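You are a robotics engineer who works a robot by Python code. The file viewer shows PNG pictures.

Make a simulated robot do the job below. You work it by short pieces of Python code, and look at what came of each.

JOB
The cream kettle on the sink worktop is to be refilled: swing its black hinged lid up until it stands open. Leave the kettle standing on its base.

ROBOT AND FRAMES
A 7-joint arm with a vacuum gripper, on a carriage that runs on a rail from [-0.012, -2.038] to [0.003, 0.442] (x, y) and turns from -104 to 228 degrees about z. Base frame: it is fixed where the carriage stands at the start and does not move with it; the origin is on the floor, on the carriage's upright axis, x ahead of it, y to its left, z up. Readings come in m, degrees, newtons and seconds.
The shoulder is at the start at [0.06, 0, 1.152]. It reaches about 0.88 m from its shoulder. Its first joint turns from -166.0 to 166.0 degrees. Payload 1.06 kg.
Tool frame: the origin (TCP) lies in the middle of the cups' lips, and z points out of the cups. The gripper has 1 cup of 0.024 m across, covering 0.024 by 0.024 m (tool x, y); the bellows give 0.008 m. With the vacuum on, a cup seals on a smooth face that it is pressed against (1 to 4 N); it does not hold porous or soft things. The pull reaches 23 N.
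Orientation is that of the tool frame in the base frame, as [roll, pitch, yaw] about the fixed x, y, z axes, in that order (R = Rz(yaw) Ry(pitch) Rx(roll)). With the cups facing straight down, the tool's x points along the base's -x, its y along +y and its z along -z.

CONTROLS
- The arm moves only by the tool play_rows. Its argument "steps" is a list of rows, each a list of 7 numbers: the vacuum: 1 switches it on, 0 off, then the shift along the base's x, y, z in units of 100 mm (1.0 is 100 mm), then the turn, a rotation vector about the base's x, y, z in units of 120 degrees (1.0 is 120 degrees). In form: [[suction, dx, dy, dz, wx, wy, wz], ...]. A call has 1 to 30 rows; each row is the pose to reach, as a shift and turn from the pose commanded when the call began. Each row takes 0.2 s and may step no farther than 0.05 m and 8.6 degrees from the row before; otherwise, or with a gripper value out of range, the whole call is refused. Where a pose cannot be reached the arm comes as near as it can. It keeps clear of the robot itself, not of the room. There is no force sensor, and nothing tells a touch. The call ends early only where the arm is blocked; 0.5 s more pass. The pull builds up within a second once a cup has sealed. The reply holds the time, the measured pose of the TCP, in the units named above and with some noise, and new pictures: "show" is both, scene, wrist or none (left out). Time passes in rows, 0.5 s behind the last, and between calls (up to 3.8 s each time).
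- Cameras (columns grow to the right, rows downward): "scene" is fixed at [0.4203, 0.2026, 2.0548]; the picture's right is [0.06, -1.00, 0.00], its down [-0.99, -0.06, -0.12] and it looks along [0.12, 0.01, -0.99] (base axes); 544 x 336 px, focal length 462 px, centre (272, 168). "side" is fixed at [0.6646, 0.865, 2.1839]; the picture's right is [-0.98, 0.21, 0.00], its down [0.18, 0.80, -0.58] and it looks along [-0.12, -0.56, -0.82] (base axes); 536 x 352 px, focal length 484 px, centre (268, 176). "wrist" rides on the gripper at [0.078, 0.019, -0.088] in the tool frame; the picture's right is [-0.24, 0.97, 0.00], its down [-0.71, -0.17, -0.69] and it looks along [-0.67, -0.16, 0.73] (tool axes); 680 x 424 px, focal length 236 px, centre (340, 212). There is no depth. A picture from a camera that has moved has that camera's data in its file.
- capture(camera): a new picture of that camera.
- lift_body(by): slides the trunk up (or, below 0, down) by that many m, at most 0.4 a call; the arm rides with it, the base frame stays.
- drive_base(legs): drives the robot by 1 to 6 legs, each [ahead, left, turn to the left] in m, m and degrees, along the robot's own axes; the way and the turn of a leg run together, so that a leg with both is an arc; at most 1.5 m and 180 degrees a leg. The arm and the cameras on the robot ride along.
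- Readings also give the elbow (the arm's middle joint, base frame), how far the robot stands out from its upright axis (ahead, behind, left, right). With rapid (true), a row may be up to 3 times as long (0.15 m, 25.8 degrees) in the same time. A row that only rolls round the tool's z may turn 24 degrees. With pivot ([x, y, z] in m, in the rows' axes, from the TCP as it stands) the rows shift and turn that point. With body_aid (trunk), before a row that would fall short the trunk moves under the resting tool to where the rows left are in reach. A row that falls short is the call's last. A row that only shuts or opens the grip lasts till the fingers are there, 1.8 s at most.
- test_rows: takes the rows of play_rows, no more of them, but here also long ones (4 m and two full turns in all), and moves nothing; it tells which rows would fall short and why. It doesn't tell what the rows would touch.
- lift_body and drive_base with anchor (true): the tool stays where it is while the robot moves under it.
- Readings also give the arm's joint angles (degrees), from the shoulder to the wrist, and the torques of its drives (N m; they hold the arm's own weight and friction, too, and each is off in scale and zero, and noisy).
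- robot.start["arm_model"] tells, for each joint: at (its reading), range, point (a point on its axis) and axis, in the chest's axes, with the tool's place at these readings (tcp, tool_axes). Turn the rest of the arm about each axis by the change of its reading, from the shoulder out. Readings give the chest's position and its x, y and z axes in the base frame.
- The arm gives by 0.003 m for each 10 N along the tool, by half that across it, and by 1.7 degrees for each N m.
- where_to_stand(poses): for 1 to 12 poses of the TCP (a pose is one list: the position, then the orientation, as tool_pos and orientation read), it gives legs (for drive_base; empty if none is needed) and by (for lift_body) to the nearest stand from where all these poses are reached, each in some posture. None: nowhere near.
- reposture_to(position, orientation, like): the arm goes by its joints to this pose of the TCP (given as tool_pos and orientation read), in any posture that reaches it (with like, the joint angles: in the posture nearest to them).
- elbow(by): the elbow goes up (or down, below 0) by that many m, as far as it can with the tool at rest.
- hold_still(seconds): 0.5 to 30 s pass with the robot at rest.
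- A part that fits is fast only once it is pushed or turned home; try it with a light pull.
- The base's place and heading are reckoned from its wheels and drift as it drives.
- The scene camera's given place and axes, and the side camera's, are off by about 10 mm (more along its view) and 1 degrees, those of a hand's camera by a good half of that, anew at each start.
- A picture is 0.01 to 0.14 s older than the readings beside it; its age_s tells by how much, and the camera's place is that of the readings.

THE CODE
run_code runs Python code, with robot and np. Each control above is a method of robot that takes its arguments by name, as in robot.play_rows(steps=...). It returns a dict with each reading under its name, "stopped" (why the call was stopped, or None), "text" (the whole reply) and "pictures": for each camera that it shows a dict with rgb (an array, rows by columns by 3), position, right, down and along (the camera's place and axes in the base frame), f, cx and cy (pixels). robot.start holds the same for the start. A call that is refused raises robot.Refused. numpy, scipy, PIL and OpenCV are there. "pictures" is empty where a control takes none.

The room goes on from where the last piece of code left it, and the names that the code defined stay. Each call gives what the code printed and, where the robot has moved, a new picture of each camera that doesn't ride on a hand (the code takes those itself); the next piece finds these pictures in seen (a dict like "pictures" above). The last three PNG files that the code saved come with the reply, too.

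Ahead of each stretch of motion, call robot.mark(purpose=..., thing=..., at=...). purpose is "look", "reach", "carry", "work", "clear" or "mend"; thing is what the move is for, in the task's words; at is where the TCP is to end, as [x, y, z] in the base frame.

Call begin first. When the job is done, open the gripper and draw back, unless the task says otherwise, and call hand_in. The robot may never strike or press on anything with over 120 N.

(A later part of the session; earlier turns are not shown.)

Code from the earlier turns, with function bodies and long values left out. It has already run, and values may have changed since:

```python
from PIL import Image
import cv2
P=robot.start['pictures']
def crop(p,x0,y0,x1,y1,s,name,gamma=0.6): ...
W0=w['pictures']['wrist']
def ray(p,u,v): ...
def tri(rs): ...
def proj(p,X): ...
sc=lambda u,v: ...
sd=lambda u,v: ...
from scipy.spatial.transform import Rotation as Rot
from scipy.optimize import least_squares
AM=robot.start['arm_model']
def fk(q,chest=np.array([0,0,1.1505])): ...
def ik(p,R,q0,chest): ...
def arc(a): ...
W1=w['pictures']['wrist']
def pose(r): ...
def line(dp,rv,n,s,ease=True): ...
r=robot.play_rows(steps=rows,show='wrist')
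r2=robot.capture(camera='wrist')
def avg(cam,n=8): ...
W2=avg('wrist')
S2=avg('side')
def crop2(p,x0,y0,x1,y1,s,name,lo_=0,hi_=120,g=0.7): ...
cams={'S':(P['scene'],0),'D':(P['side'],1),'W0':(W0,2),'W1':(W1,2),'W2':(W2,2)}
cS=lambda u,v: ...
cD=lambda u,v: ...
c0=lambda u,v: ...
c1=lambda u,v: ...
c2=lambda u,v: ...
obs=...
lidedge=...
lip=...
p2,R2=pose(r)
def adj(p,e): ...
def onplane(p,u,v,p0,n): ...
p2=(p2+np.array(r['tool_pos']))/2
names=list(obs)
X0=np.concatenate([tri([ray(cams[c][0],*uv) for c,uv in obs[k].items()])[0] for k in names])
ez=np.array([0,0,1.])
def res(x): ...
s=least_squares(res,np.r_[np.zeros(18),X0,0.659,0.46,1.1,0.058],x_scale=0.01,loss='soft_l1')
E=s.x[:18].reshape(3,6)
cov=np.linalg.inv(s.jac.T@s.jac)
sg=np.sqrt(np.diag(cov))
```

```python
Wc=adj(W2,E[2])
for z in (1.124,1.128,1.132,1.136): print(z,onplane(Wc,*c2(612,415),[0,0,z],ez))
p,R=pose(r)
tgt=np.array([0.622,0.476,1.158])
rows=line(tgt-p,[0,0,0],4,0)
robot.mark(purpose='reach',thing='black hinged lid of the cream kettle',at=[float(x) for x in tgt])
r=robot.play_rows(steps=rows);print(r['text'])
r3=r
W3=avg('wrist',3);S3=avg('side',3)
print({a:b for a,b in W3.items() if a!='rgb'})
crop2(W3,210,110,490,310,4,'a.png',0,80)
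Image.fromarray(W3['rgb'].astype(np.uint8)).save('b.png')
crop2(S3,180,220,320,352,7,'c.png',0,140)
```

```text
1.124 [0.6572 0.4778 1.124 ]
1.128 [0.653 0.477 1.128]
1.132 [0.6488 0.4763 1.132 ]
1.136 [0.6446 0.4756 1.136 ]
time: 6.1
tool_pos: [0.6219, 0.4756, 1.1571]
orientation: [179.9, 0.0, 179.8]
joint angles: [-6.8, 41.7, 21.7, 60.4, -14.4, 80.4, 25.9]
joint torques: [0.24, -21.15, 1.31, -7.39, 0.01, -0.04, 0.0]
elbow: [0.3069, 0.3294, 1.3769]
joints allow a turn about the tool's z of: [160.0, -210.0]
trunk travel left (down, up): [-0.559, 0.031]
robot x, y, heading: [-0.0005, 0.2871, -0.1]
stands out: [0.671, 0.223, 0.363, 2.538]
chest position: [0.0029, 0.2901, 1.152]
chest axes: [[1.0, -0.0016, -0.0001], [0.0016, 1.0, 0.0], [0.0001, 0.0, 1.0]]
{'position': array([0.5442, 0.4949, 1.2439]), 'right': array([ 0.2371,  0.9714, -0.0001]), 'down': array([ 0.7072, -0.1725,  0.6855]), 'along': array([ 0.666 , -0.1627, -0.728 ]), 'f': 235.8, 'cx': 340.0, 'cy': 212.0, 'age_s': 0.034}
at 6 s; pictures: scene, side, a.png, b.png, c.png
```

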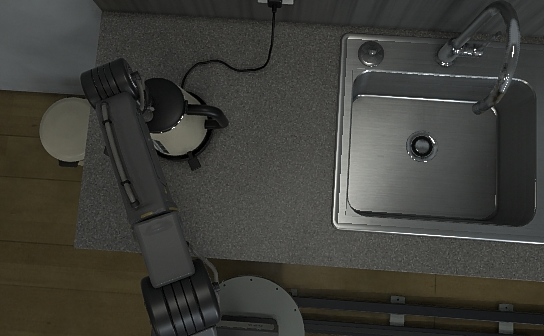

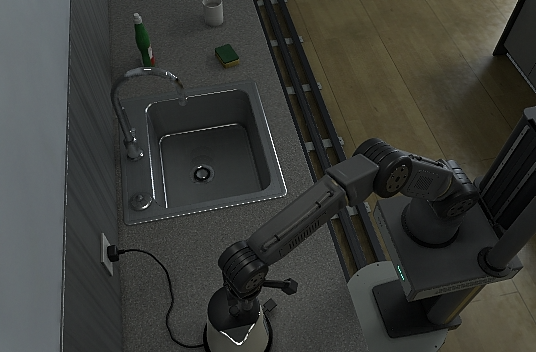

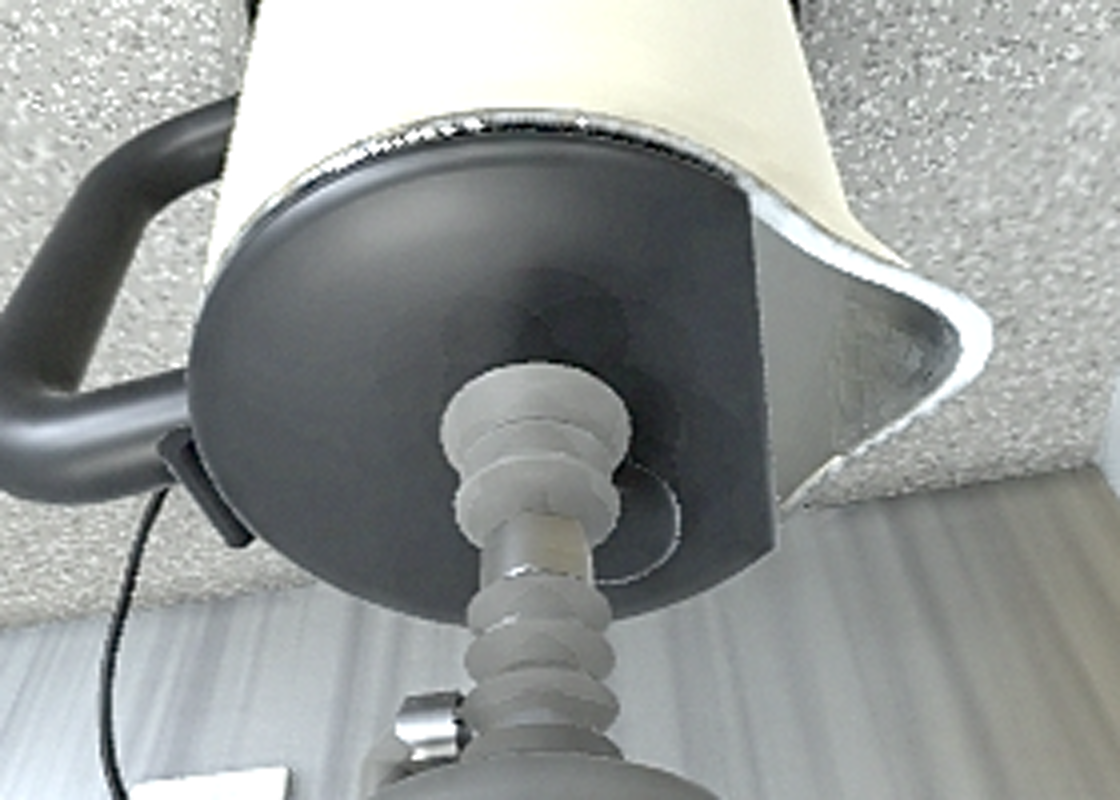

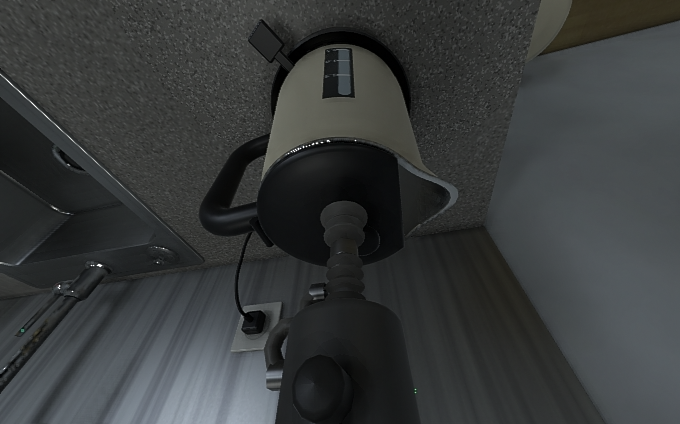

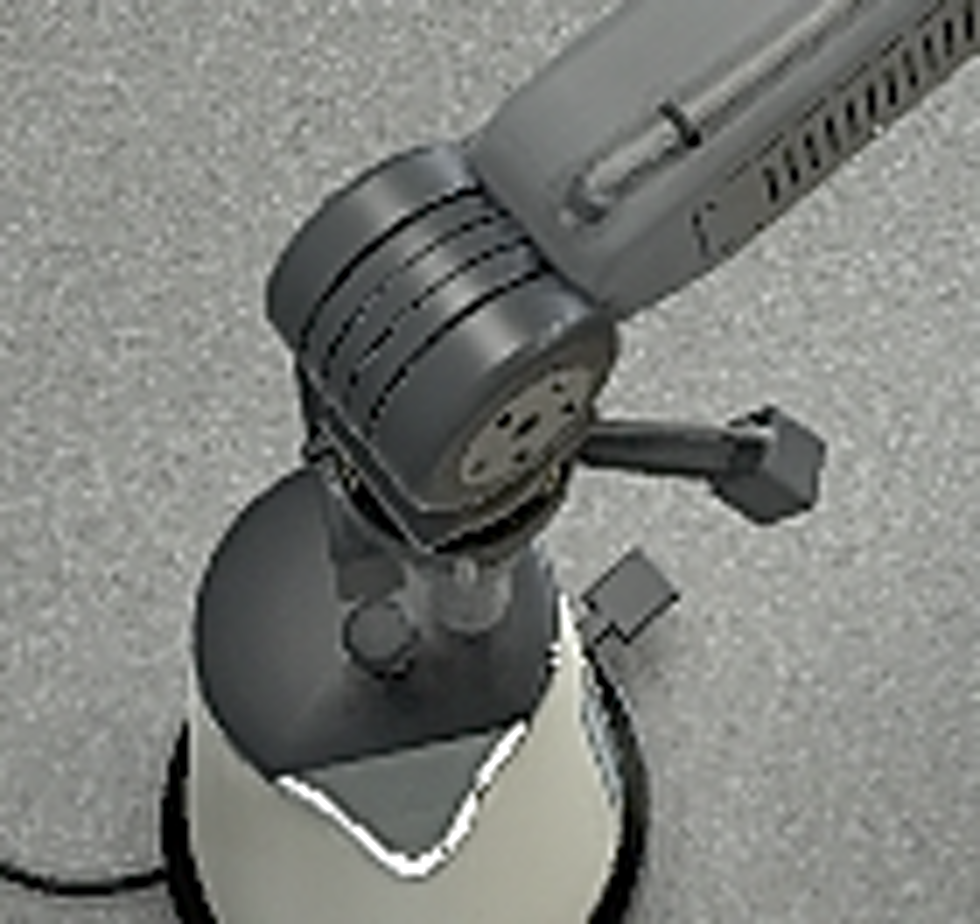

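```python
c3=lambda u,v:(210+u/4,110+v/4)
cams['W3']=(W3,2)
obs['spout']['W3']=c3(992,335);obs['cN']['W3']=c3(750,196);obs['cF']['W3']=c3(775,548)
obs['hN']['W3']=c3(174,443);obs['hF']['W3']=c3(240,537)
obs['sw1']['W3']=(261.5,19);obs['sw2']['W3']=(247,40)
lidedge['W3']=[c3(*x) for x in [(191,360),(215,290),(290,205),(400,153),(520,135),(640,148),(700,168),(200,445),(260,535),(350,592),(450,622),(680,602)]]
# per-view pose noise for the wrist views
wk=['W0','W1','W2','W3']
def build(x):
    E=x[:18].reshape(3,6);N=x[18:18+6*len(wk)].reshape(-1,6);o=18+6*len(wk)
    C_={k:adj(p,E[i]+(N[wk.index(k)] if k in wk else 0)) for k,(p,i) in cams.items()}
    return E,N,x[o:-4].reshape(-1,3),x[-4:],C_
p3,R3=pose(r3)
def res(x):
    E,N,X,L,C_=build(x)
    out=[]
    for k,Xi in zip(names,X):
        for c,uv in obs[k].items(): out+=list((proj(C_[c],Xi)-uv)/(0.8 if k not in('drain','pk') else 1.5))
    for c,l in lidedge.items():
        for uv in l:
            q=onplane(C_[c],*uv,[0,0,L[2]],ez);out.append((np.linalg.norm(q[:2]-L[:2])-L[3])/0.0015)
    for uv in lip:
        q=onplane(adj(W3,E[2]),*uv,p3,R3[:,2]);out.append((np.linalg.norm(q-p3)-0.012)/0.0007)
    out+=list((proj(C_['D'],p2)-np.array([263.4,273.9]))/1.0)
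    for i,(a,b) in enumerate([(0.008,0.8),(0.008,0.8),(0.004,0.5)]):
        out+=list(E[i,:3]/a)+list(E[i,3:]/np.radians(b))
    for k,n in zip(wk,N): out+=list(n[:3]/(0.003 if k=='W0' else 0.0007))+list(n[3:]/np.radians(0.1))
    return np.array(out)
s=least_squares(res,np.r_[E.ravel(),np.zeros(24),X0,0.656,0.465,1.12,0.058],x_scale=0.01,loss='soft_l1')
E,N,X,L,C_=build(s.x);print(E[:,:3]*1000,np.degrees(E[:,3:]));print(N[:,:3]*1000)
sg=np.sqrt(np.diag(np.linalg.inv(s.jac.T@s.jac)))
for i,k in enumerate(names):print(k,X[i],sg[42+3*i:45+3*i])
print('lid',L,sg[-4:]);print(np.abs(s.fun).max(),s.fun.std())
print(R3.T@(W3['position']-p3))
for z in (1.124,1.128,1.132): print(z,onplane(C_['W2'],*c2(612,415),[0,0,z],ez))
for uv in [(750,196),(757,280),(765,370),(772,460),(775,548)]: print(onplane(C_['W3'],*c3(*uv),X[3],np.array([0,1.,0])))
```

```text
[[ 3.3896 -0.991  -4.3713]
 [ 3.0764 -3.0198  1.4609]
 [-1.6439 -5.0804 -1.9739]] [[-0.0934 -0.7323  0.0949]
 [ 0.1103 -0.0566  0.0724]
 [-0.1721 -0.3069  0.3172]]
[[ 0.5528 -1.0567 -1.0882]
 [ 0.0369  0.4566  0.0393]
 [ 0.149  -0.2723 -0.0461]
 [-0.2141 -0.206  -0.0262]]
knob [0.6552 0.4784 1.1456] [0.0022 0.001  0.0023]
spout [0.6562 0.5474 1.1168] [0.0022 0.0012 0.0024]
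cF [0.6944 0.5071 1.1255] [0.0023 0.001  0.0023]
cN [0.6161 0.5089 1.1219] [0.002  0.0009 0.0026]
hF [0.6682 0.404  1.1231] [0.0019 0.0011 0.0021]
hN [0.641  0.4042 1.123 ] [0.0019 0.0011 0.002 ]
sw1 [0.5409 0.4149 0.9458] [0.002  0.0016 0.003 ]
sw2 [0.5522 0.3931 0.947 ] [0.002  0.0016 0.0029]
drain [ 0.6726 -0.2042  0.7375] [0.0049 0.0055 0.0077]
pk [ 0.8738 -0.0153  0.9142] [0.005  0.004  0.0062]
lid [0.6548 0.4663 1.1241 0.0586] [0.0018 0.001  0.002  0.0004]
1.4838343191916081 0.4490126304635521
[ 0.0778  0.0192 -0.0868]
1.124 [0.6567 0.4784 1.124 ]
1.128 [0.6526 0.4777 1.128 ]
1.132 [0.6484 0.477  1.132 ]
[0.6152 0.5089 1.123 ]
[0.6313 0.5089 1.1217]
[0.6513 0.5089 1.1208]
[0.6772 0.5089 1.118 ]
[0.7192 0.5089 1.1071]
at 6 s; pictures: none, as the robot has not moved
```

```python
p,R=pose(r)
tgt=np.array([0.6235,0.477,1.1255])
d=tgt-p
rows=[[0 if t<0.7 else 1]+[float(x) for x in np.array([d[0]*a,d[1]*a,d[2]*t])*10]+[0.0,-4*a/120,0.0] for t,a in [(0.25,0.4),(0.55,0.8),(0.78,1),(0.92,1),(1,1)]]
robot.mark(purpose='reach',thing='black hinged lid of the cream kettle',at=[float(x) for x in tgt])
r=robot.play_rows(steps=rows);print(r['text'])
r4=r
W4=avg('wrist',3);S4=avg('side',3)
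crop2(W4,200,120,500,340,4,'a.png',0,80)
crop2(S4,180,220,320,352,7,'c.png',0,140)
```

```text
time: 7.4
tool_pos: [0.6247, 0.4774, 1.1302]
orientation: [179.8, 4.5, 179.9]
joint angles: [-6.6, 39.5, 21.0, 68.4, -15.7, 70.3, 27.4]
joint torques: [1.18, 1.3, -2.54, 5.92, -0.26, 0.18, 0.07]
elbow: [0.2996, 0.3303, 1.3875]
joints allow a turn about the tool's z of: [160.0, -220.0]
trunk travel left (down, up): [-0.559, 0.031]
robot x, y, heading: [-0.0011, 0.2899, 0.0]
stands out: [0.663, 0.223, 0.363, 2.538]
chest position: [0.0013, 0.2904, 1.1518]
chest axes: [[1.0, -0.0015, 0.0006], [0.0015, 1.0, 0.0], [-0.0006, 0.0, 1.0]]
at 7 s; pictures: scene, side, a.png, c.png
```

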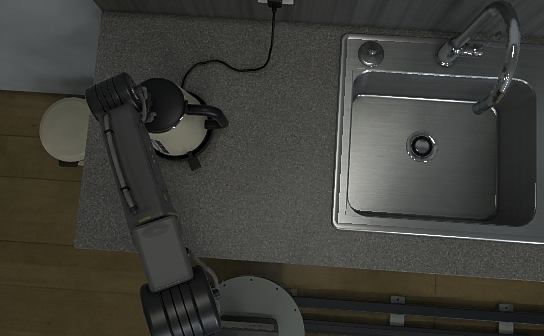

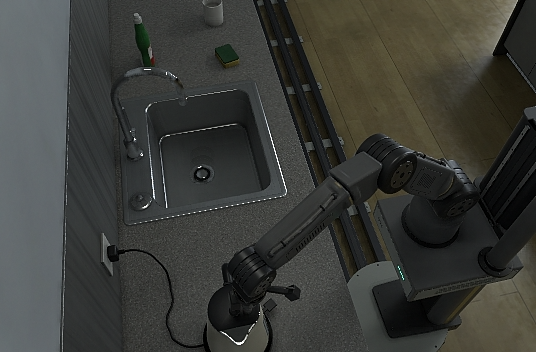

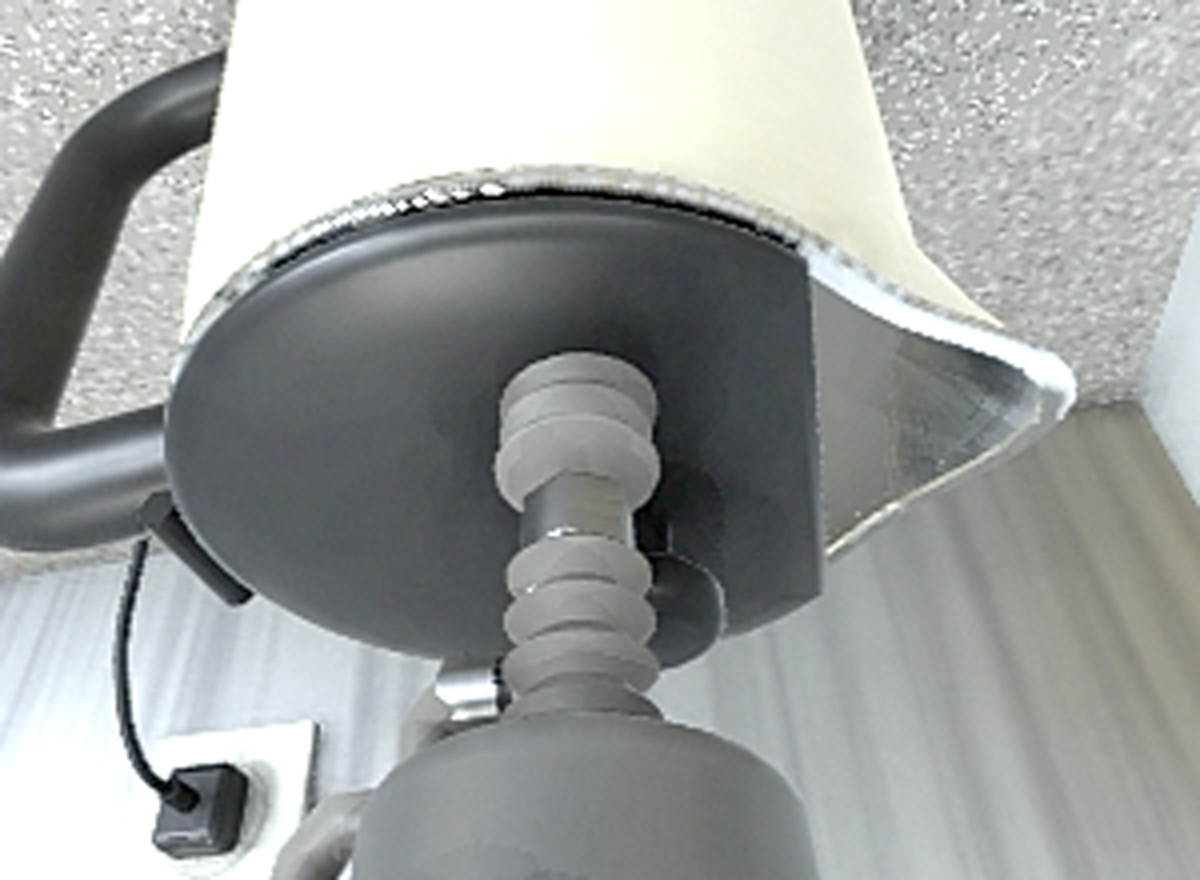

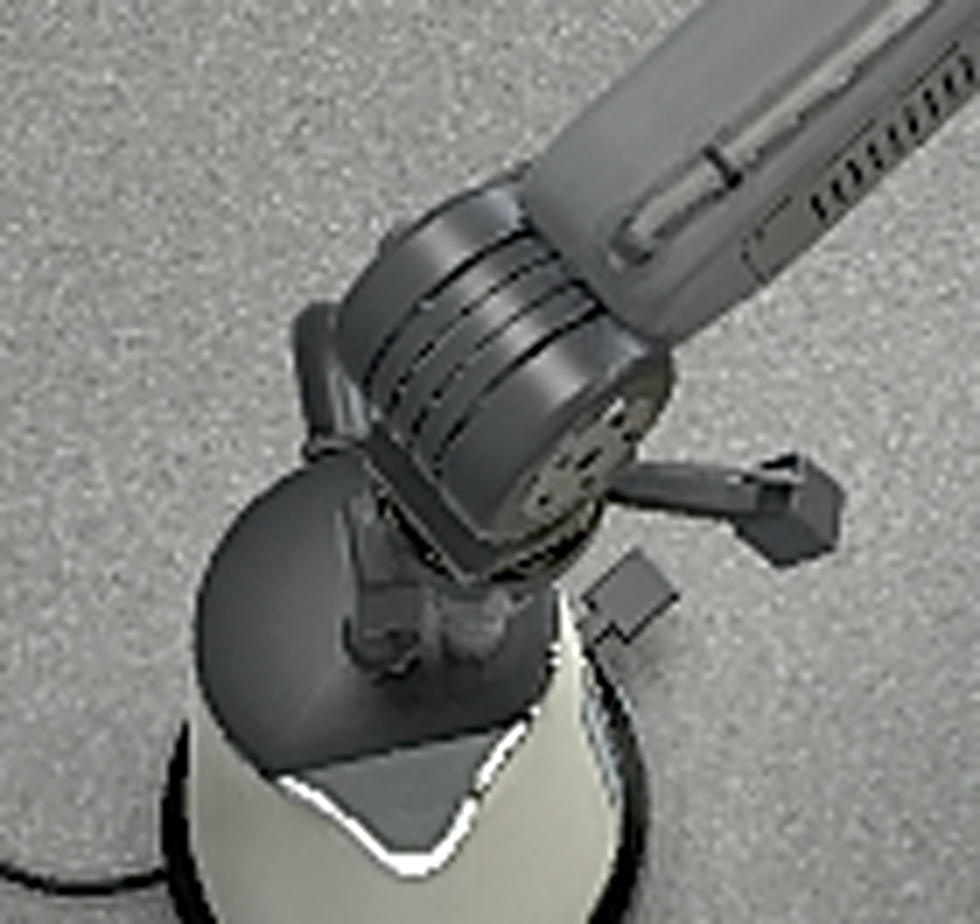

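```python
c4=lambda u,v:(200+u/4,120+v/4)
Xd=dict(zip(names,X))
o4={'spout':c4(1077,388),'cN':c4(808,261),'cF':c4(822,594),'hN':c4(155,507),'hF':c4(240,595)}
Image.fromarray(W4['rgb'].astype(np.uint8)).save('b.png')
Wa=adj(W4,E[2]);print({a:b for a,b in W4.items() if a!='rgb'})
for k in names:print(k,proj(Wa,Xd[k]),o4.get(k))
e4=[c4(*x) for x in [(166,430),(190,358),(280,268),(400,217),(550,196),(700,215),(780,240),(185,510),(260,595),(400,653),(770,617)]]
def shifted(p,dx):
    o=dict(p);o['position']=p['position']+dx;return o
def f(dx):
    c=shifted(Wa,dx);out=[]
    for k,uv in o4.items():out+=list(proj(c,Xd[k])-uv)
    for uv in e4:
        q=onplane(c,*uv,[0,0,L[2]],ez);out.append((np.linalg.norm(q[:2]-L[:2])-L[3])/0.0015)
    return np.array(out)
s4=least_squares(f,np.zeros(3),x_scale=0.01);print(s4.x,s4.fun.round(1))
print(fk(r4['joint angles'],np.array(r4['chest position']))[0],fk(r3['joint angles'],np.array(r3['chest position']))[0])
crop2(W3,300,185,390,315,6,'a.png',10,90);crop2(W4,300,185,390,315,6,'c.png',10,90)
```

```text
{'position': array([0.538 , 0.4959, 1.2108]), 'right': array([0.2357, 0.9716, 0.023 ]), 'down': array([ 0.651 , -0.1755,  0.7384]), 'along': array([ 0.7215, -0.1591, -0.6739]), 'f': 235.8, 'cx': 340.0, 'cy': 212.0, 'age_s': 0.037}
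knob [360.632 275.395] None
spout [469.8405 216.544 ] (469.25, 217.0)
cF [407.2617 268.9965] (405.5, 268.5)
cN [403.3408 186.4803] (402.0, 185.25)
hF [259.8122 268.846 ] (260.0, 268.75)
hN [239.274  248.5408] (238.75, 246.75)
sw1 [240.5723   1.3062] None
sw2 [224.8646  26.3712] None
drain [ 49.7255 153.5921] None
pk [152.7212 254.5022] None
[0.0005 0.0004 0.0004] [-0.3 -1.4  0.2  0.1  1.  -0.3 -0.4  0.9 -1.  -0.7 -0.2 -0.   0.6  0.9  1.   0.7  0.7 -0.4  0.5  1.  -0.8]
[0.6227 0.4792 1.1296] [0.6231 0.4764 1.1552]
at 7 s; pictures: b.png, a.png, c.png
```

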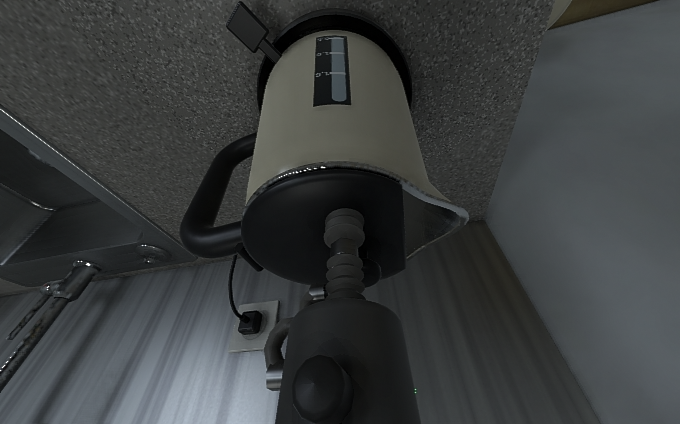

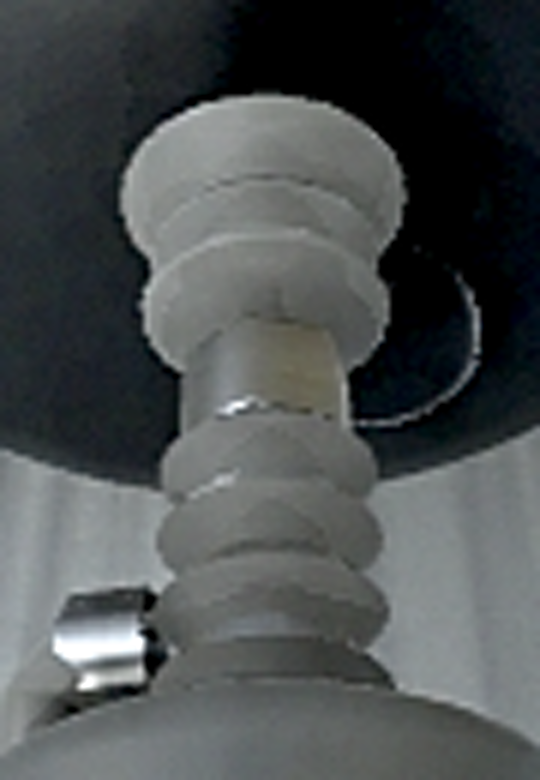

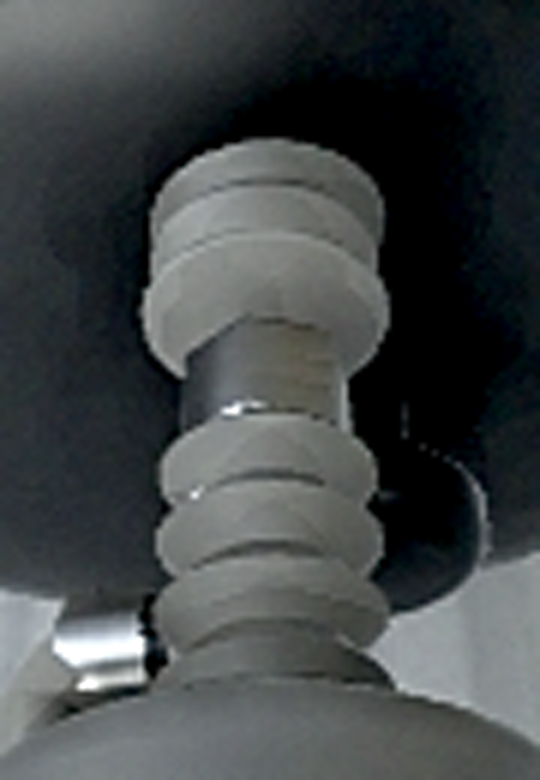

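```python
Hh=np.array([0.6545,0.4038,1.1226]);ax=np.array([np.cos(np.radians(-0.7)),np.sin(np.radians(-0.7)),0])
Cg=np.array([0.6238,0.4772,1.1312])
cmd=np.array([0.6235,0.477,1.1255]);acmd=0.0
def arcp(a): return Hh+Rot.from_rotvec(ax*np.radians(a)).apply(Cg-Hh)
def arcrows(al,s=1): return [[s]+[float(x) for x in (arcp(a)-cmd)*10]+[float(x) for x in ax*(a-acmd)/120] for a in al]
print(robot.test_rows(steps=arcrows(list(range(0,116,5))))['text'])
al=[0,2,5,9,14,19,24,28,30]
robot.mark(purpose='work',thing='black hinged lid of the cream kettle',at=[float(x) for x in arcp(al[-1])])
r=robot.play_rows(steps=arcrows(al));print(r['text'],r['stopped']);cmd=arcp(al[-1]);acmd=al[-1];print(cmd)
W5=avg('wrist',2);S5=avg('side',2)
def overlay(Wx,name,a):
    c=adj(Wx,E[2]);im=np.clip(Wx['rgb']/130,0,1)**0.7*255
    im=cv2.resize(im.astype(np.uint8),None,fx=2,fy=2,interpolation=cv2.INTER_CUBIC)
    Ra=Rot.from_rotvec(ax*np.radians(a))
    for k in ('spout','hN','hF','sw1','sw2','cN','cF'):
        q=Xd[k] if k not in('cN','cF') else Hh+Ra.apply(Xd[k]-Hh)
        u,v=proj(c,q)*2;cv2.circle(im,(int(u),int(v)),3,(255,0,0),1)
    for t in np.radians(np.arange(0,360,15)):
        q=np.array([L[0]+L[3]*np.cos(t),L[1]+L[3]*np.sin(t),L[2]])
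        u,v=proj(c,Hh+Ra.apply(q-Hh))*2;cv2.circle(im,(int(u),int(v)),1,(0,255,0),-1)
    Image.fromarray(im).save(name)
overlay(W5,'a.png',acmd)
crop2(S5,180,220,320,352,7,'c.png',0,140)
```

```text
every row is in reach
time: 10.1
tool_pos: [0.6228, 0.4642, 1.1662]
orientation: [150.0, 4.1, 177.9]
joint angles: [14.9, 36.9, 36.0, 75.8, 8.2, 61.2, 10.8]
joint torques: [-3.74, -5.71, 1.99, 1.23, -0.22, -0.04, 0.12]
elbow: [0.2845, 0.2539, 1.4006]
joints allow a turn about the tool's z of: [180.0, -220.0]
trunk travel left (down, up): [-0.559, 0.031]
robot x, y, heading: [-0.0011, 0.2899, 0.0]
stands out: [0.658, 0.223, 0.363, 2.538]
chest position: [0.0017, 0.2906, 1.1521]
chest axes: [[1.0, -0.0015, 0.0002], [0.0015, 1.0, -0.0002], [-0.0002, 0.0002, 1.0]] None
[0.6236 0.4631 1.1666]
at 10 s; pictures: scene, side, a.png, c.png
```

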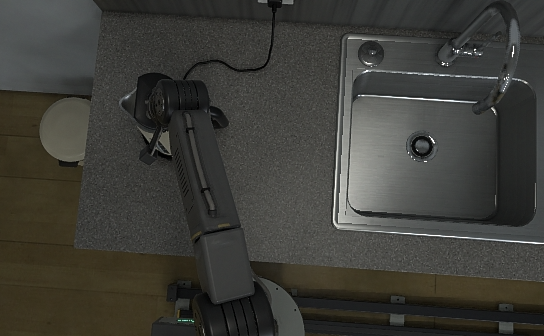

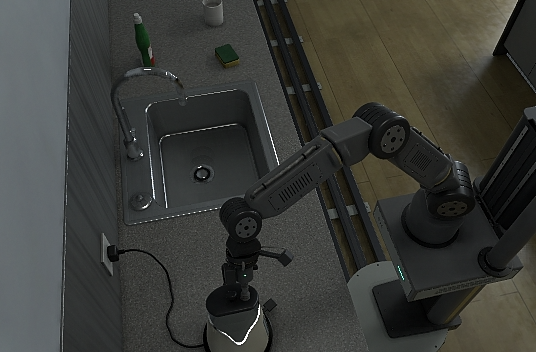

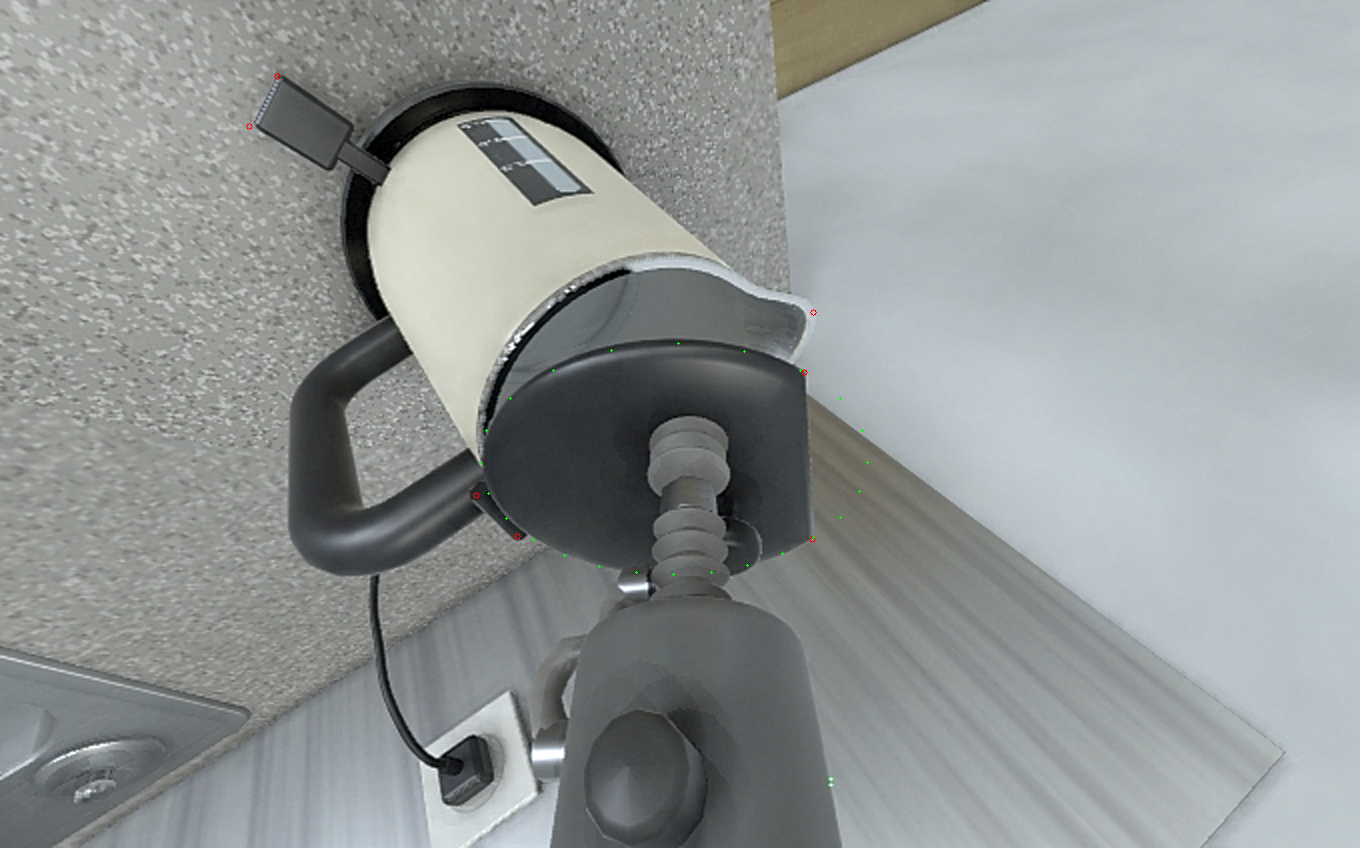

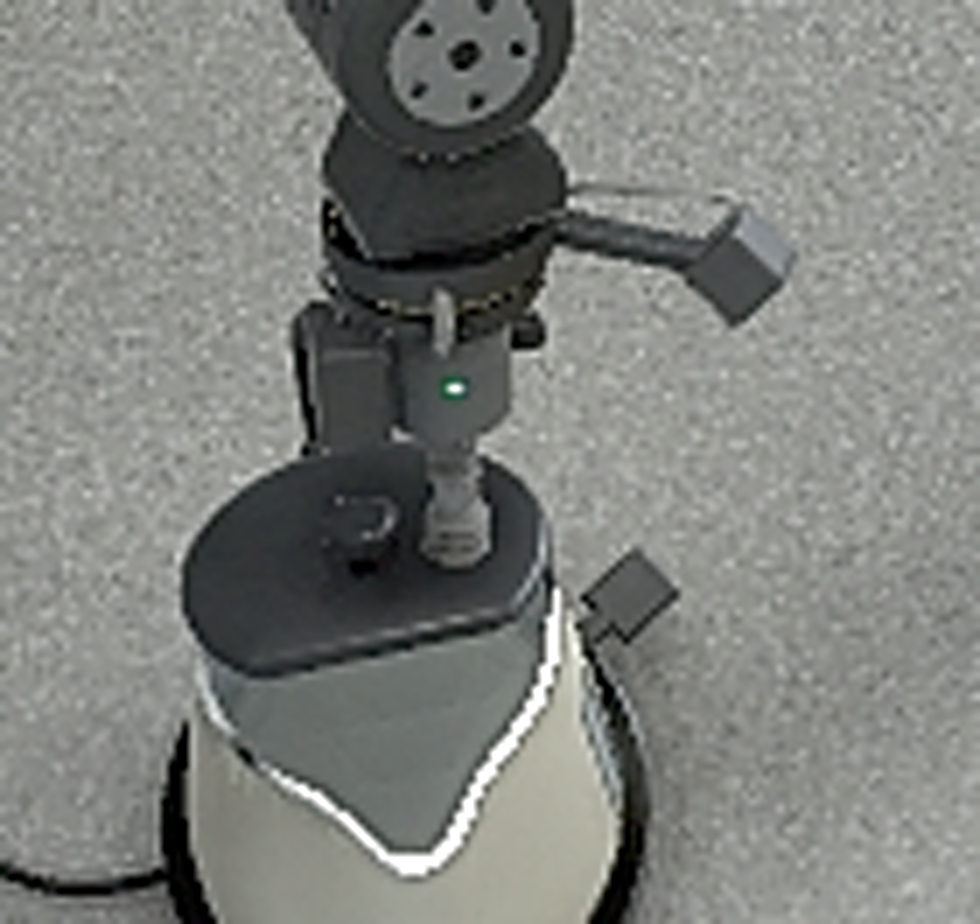

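```python
def jac(q):
    R=np.eye(3);t=np.zeros(3);pts=[];axs=[]
    for i in range(7):
        p=np.array(AM['point'][i]);a=np.array(AM['axis'][i]);a=a/np.linalg.norm(a)
        pts.append(R@p+t);axs.append(R@a)
        Ri=Rot.from_rotvec(a*np.radians(q[i]-AM['at'][i])).as_matrix()
        t=R@(p-Ri@p)+t;R=R@Ri
    return np.array(pts),np.array(axs),R@np.array(AM['tcp'])+t,R@np.array(AM['tool_axes']).T
def greg(q):
    pts,axs,tcp,Rt=jac(q);A=np.zeros((7,2))
    for j,(pt,n) in enumerate([(pts[3],3),(pts[5],5)]):
        for i in range(n):A[i,j]=axs[i]@np.cross(pt-pts[i],[0,0,9.81])
    return A
free=[([21.9,-14.5,8.1,94.3,2.1,100.1,-13.6],[-0.1,-4.46,-0.51,-7.6,0,0,0.06]),([-0.1,28.9,23.1,74.3,-11.1,79.1,22.8],[-0.28,-16.33,1.27,-8.01,-0.05,-0.07,0.11]),(r3['joint angles'],r3['joint torques'])]
m=np.linalg.lstsq(np.vstack([greg(q) for q,_ in free]),np.concatenate([t for _,t in free]),rcond=None)[0];print(m)
for q,t in free:print((np.array(t)-greg(q)@m).round(2))
def force(r):
    q=r['joint angles'];pts,axs,tcp,Rt=jac(q);d=np.array(r['joint torques'])-greg(q)@m
    J=np.array([np.cross(axs[i],pts[5]-pts[i]) for i in range(4)])
    F=np.linalg.lstsq(J,d[:4],rcond=None)[0]
    print('F base',F.round(1),'F tool',(Rt.T@F).round(1),'res',(d[:4]-J@F).round(2),'wrist',d[4:].round(2))
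force(r4);force(r)
def diffimg(A,B,box,s,name):
    x0,y0,x1,y1=box
    g=lambda p:np.clip(p['rgb'][y0:y1,x0:x1].mean(2)/140,0,1)**0.7*255
    im=np.stack([g(A),g(B),g(B)],2).astype(np.uint8)
    Image.fromarray(cv2.resize(im,None,fx=s,fy=s,interpolation=cv2.INTER_CUBIC)).save(name)
diffimg(S2,S5,(190,270,290,352),9,'c.png')
```

```text
[3.2099 2.2374]
[-0.1   0.29 -0.17 -0.23 -0.    0.    0.06]
[-0.28  0.93 -0.46 -0.51 -0.05 -0.07  0.11]
[ 0.24 -0.7  -0.71  0.03  0.01 -0.04  0.  ]
F base [ -4.2  -4.3 -39.1] F tool [ 7.3 -4.4 38.7] res [-0.38 -0.09 -0.67 -0.  ] wrist [-0.26  0.18  0.07]
F base [  2.6   7.  -24.4] F tool [-0.6 -6.1 24.7] res [-0.11 -0.05 -0.19 -0.  ] wrist [-0.22 -0.04  0.12]
at 10 s; pictures: c.png
```

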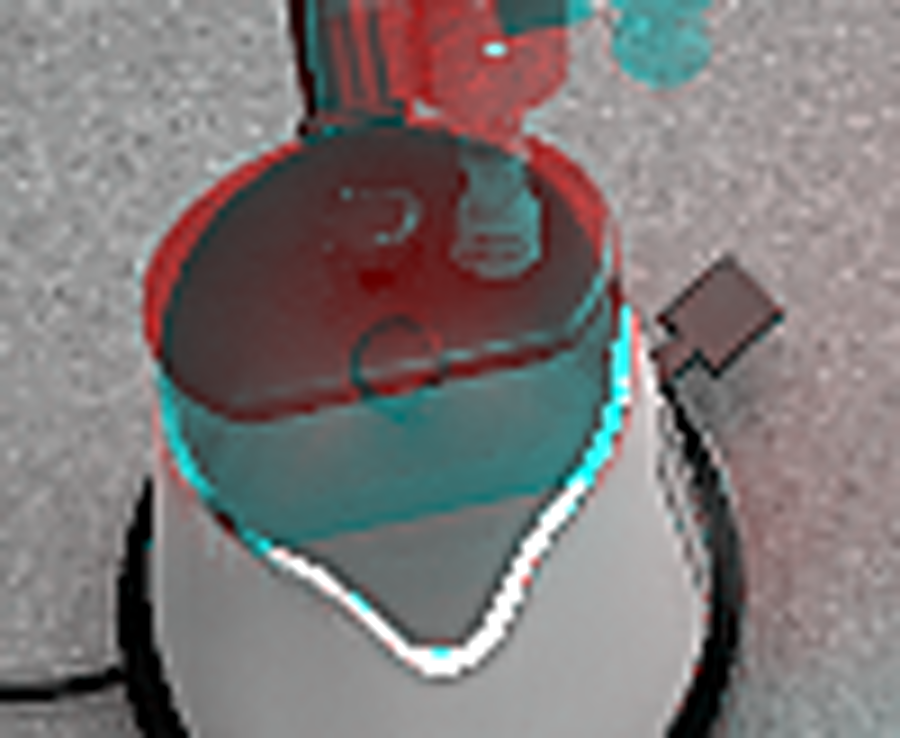

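```python
al=[32,36,41,47,53,59,65,70,75,78,80]
robot.mark(purpose='work',thing='black hinged lid of the cream kettle',at=[float(x) for x in arcp(al[-1])])
r=robot.play_rows(steps=arcrows(al));print(r['text'],r['stopped']);cmd=arcp(al[-1]);acmd=al[-1];print(cmd);force(r)
W6=avg('wrist',2);S6=avg('side',2)
overlay(W6,'a.png',acmd)
crop2(S6,180,220,320,352,7,'b.png',0,140)
diffimg(S2,S6,(190,270,290,352),9,'c.png')
```

```text
time: 12.5
tool_pos: [0.6238, 0.4093, 1.1957]
orientation: [100.0, 1.3, 175.5]
joint angles: [43.4, 53.9, 58.1, 83.6, 42.2, 62.3, -20.0]
joint torques: [-7.75, -15.77, 8.69, 2.03, 0.03, -0.04, 0.05]
elbow: [0.2841, 0.1207, 1.3324]
joints allow a turn about the tool's z of: [200.0, -210.0]
trunk travel left (down, up): [-0.559, 0.031]
robot x, y, heading: [-0.0011, 0.2898, 0.0]
stands out: [0.66, 0.223, 0.363, 2.538]
chest position: [0.0016, 0.2904, 1.1521]
chest axes: [[1.0, -0.0016, 0.0002], [0.0016, 1.0, -0.0001], [-0.0002, 0.0001, 1.0]] None
[0.623  0.4084 1.196 ]
F base [-10.7  15.9  -9.3] F tool [12.2 -6.2 16.3] res [0.11 0.14 0.24 0.  ] wrist [ 0.03 -0.04  0.05]
at 13 s; pictures: scene, side, a.png, b.png, c.png
```

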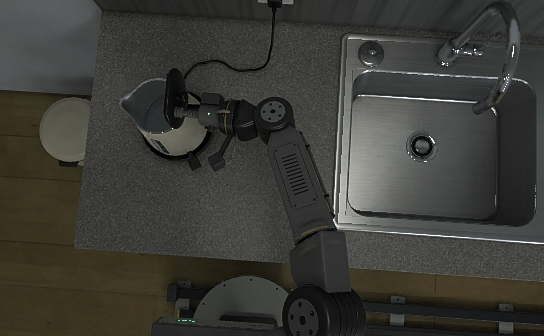

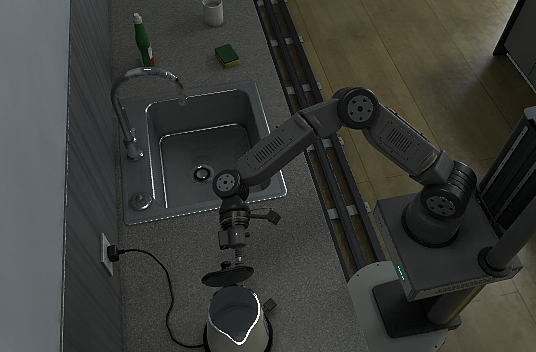

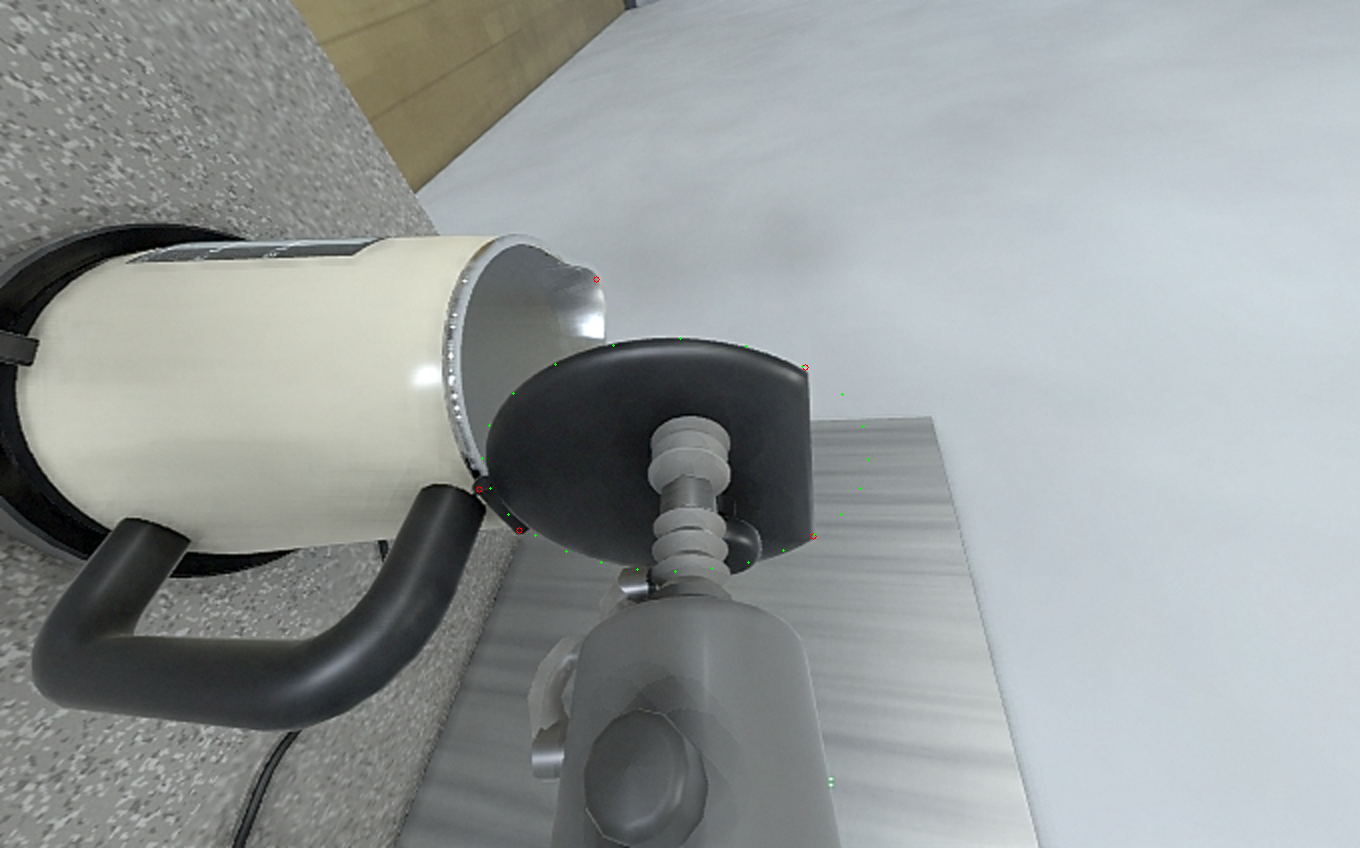

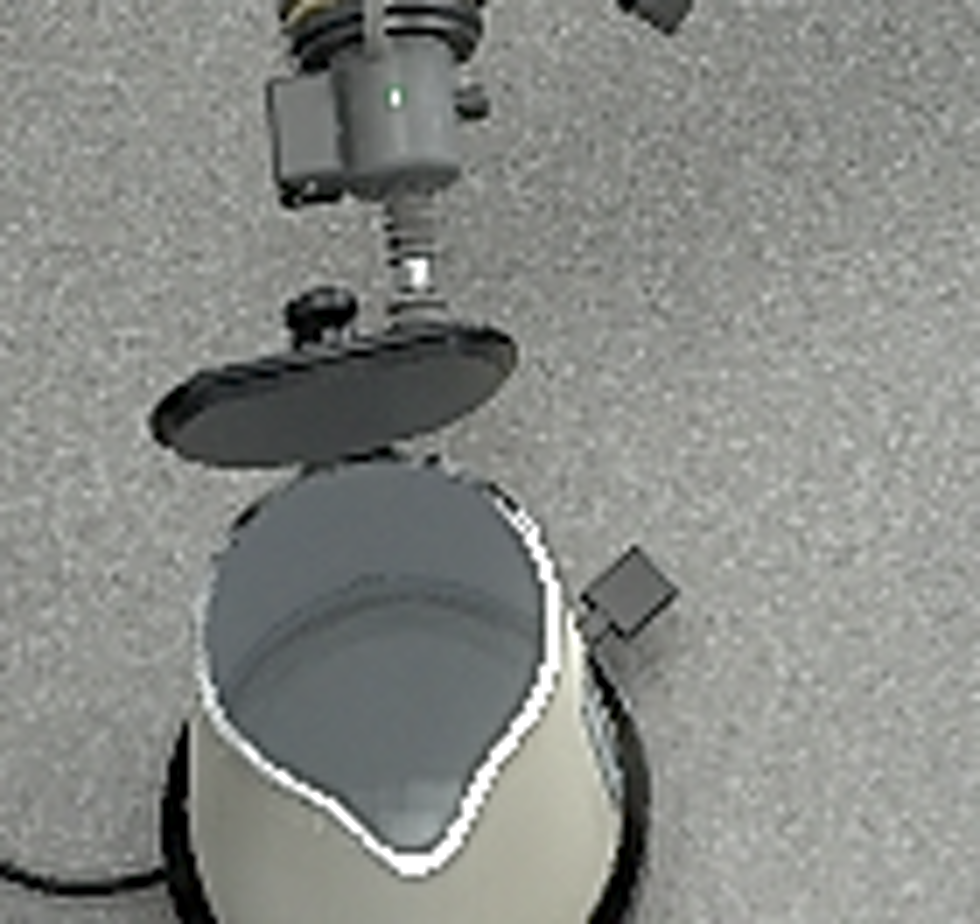

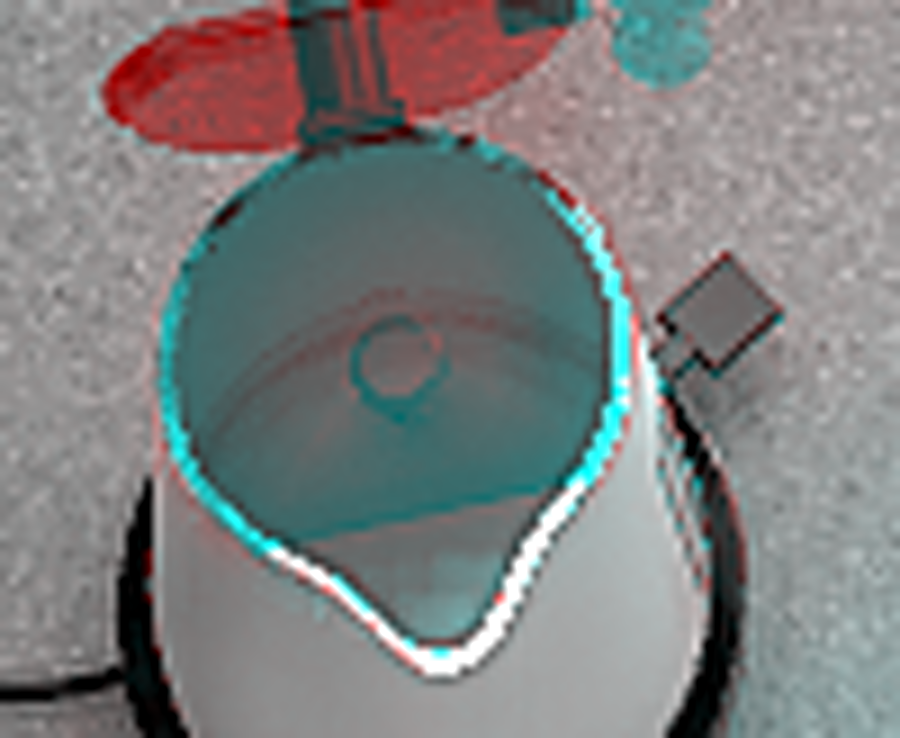

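```python
al=[82,85,88,91,93.5,95]
robot.mark(purpose='work',thing='black hinged lid of the cream kettle',at=[float(x) for x in arcp(al[-1])])
r=robot.play_rows(steps=arcrows(al));print(r['text'],r['stopped']);cmd=arcp(al[-1]);acmd=al[-1];print(cmd);force(r)
W7=avg('wrist',2);S7=avg('side',2)
overlay(W7,'a.png',acmd)
diffimg(W6,W7,(220,150,440,310),5,'b.png')
diffimg(S6,S7,(190,245,290,352),9,'c.png')
```

```text
time: 14.0
tool_pos: [0.6215, 0.3902, 1.1967]
orientation: [85.5, 0.3, 175.4]
joint angles: [47.2, 62.6, 62.1, 84.1, 48.1, 65.9, -26.1]
joint torques: [-7.88, -15.52, 6.51, 3.55, -0.8, -0.67, 0.04]
elbow: [0.2896, 0.0898, 1.2886]
joints allow a turn about the tool's z of: [210.0, -200.0]
trunk travel left (down, up): [-0.559, 0.031]
robot x, y, heading: [-0.0011, 0.2898, 0.0]
stands out: [0.661, 0.223, 0.363, 2.538]
chest position: [0.0012, 0.2904, 1.1521]
chest axes: [[1.0, -0.0016, 0.0007], [0.0016, 1.0, 0.0], [-0.0007, 0.0, 1.0]] None
[0.6227 0.3893 1.1946]
F base [-10.8  15.6 -11.1] F tool [ 12.1 -12.2  13.8] res [-0.41 -0.68 -1.01 -0.  ] wrist [-0.8  -0.67  0.04]
at 14 s; pictures: scene, side, a.png, b.png, c.png
```

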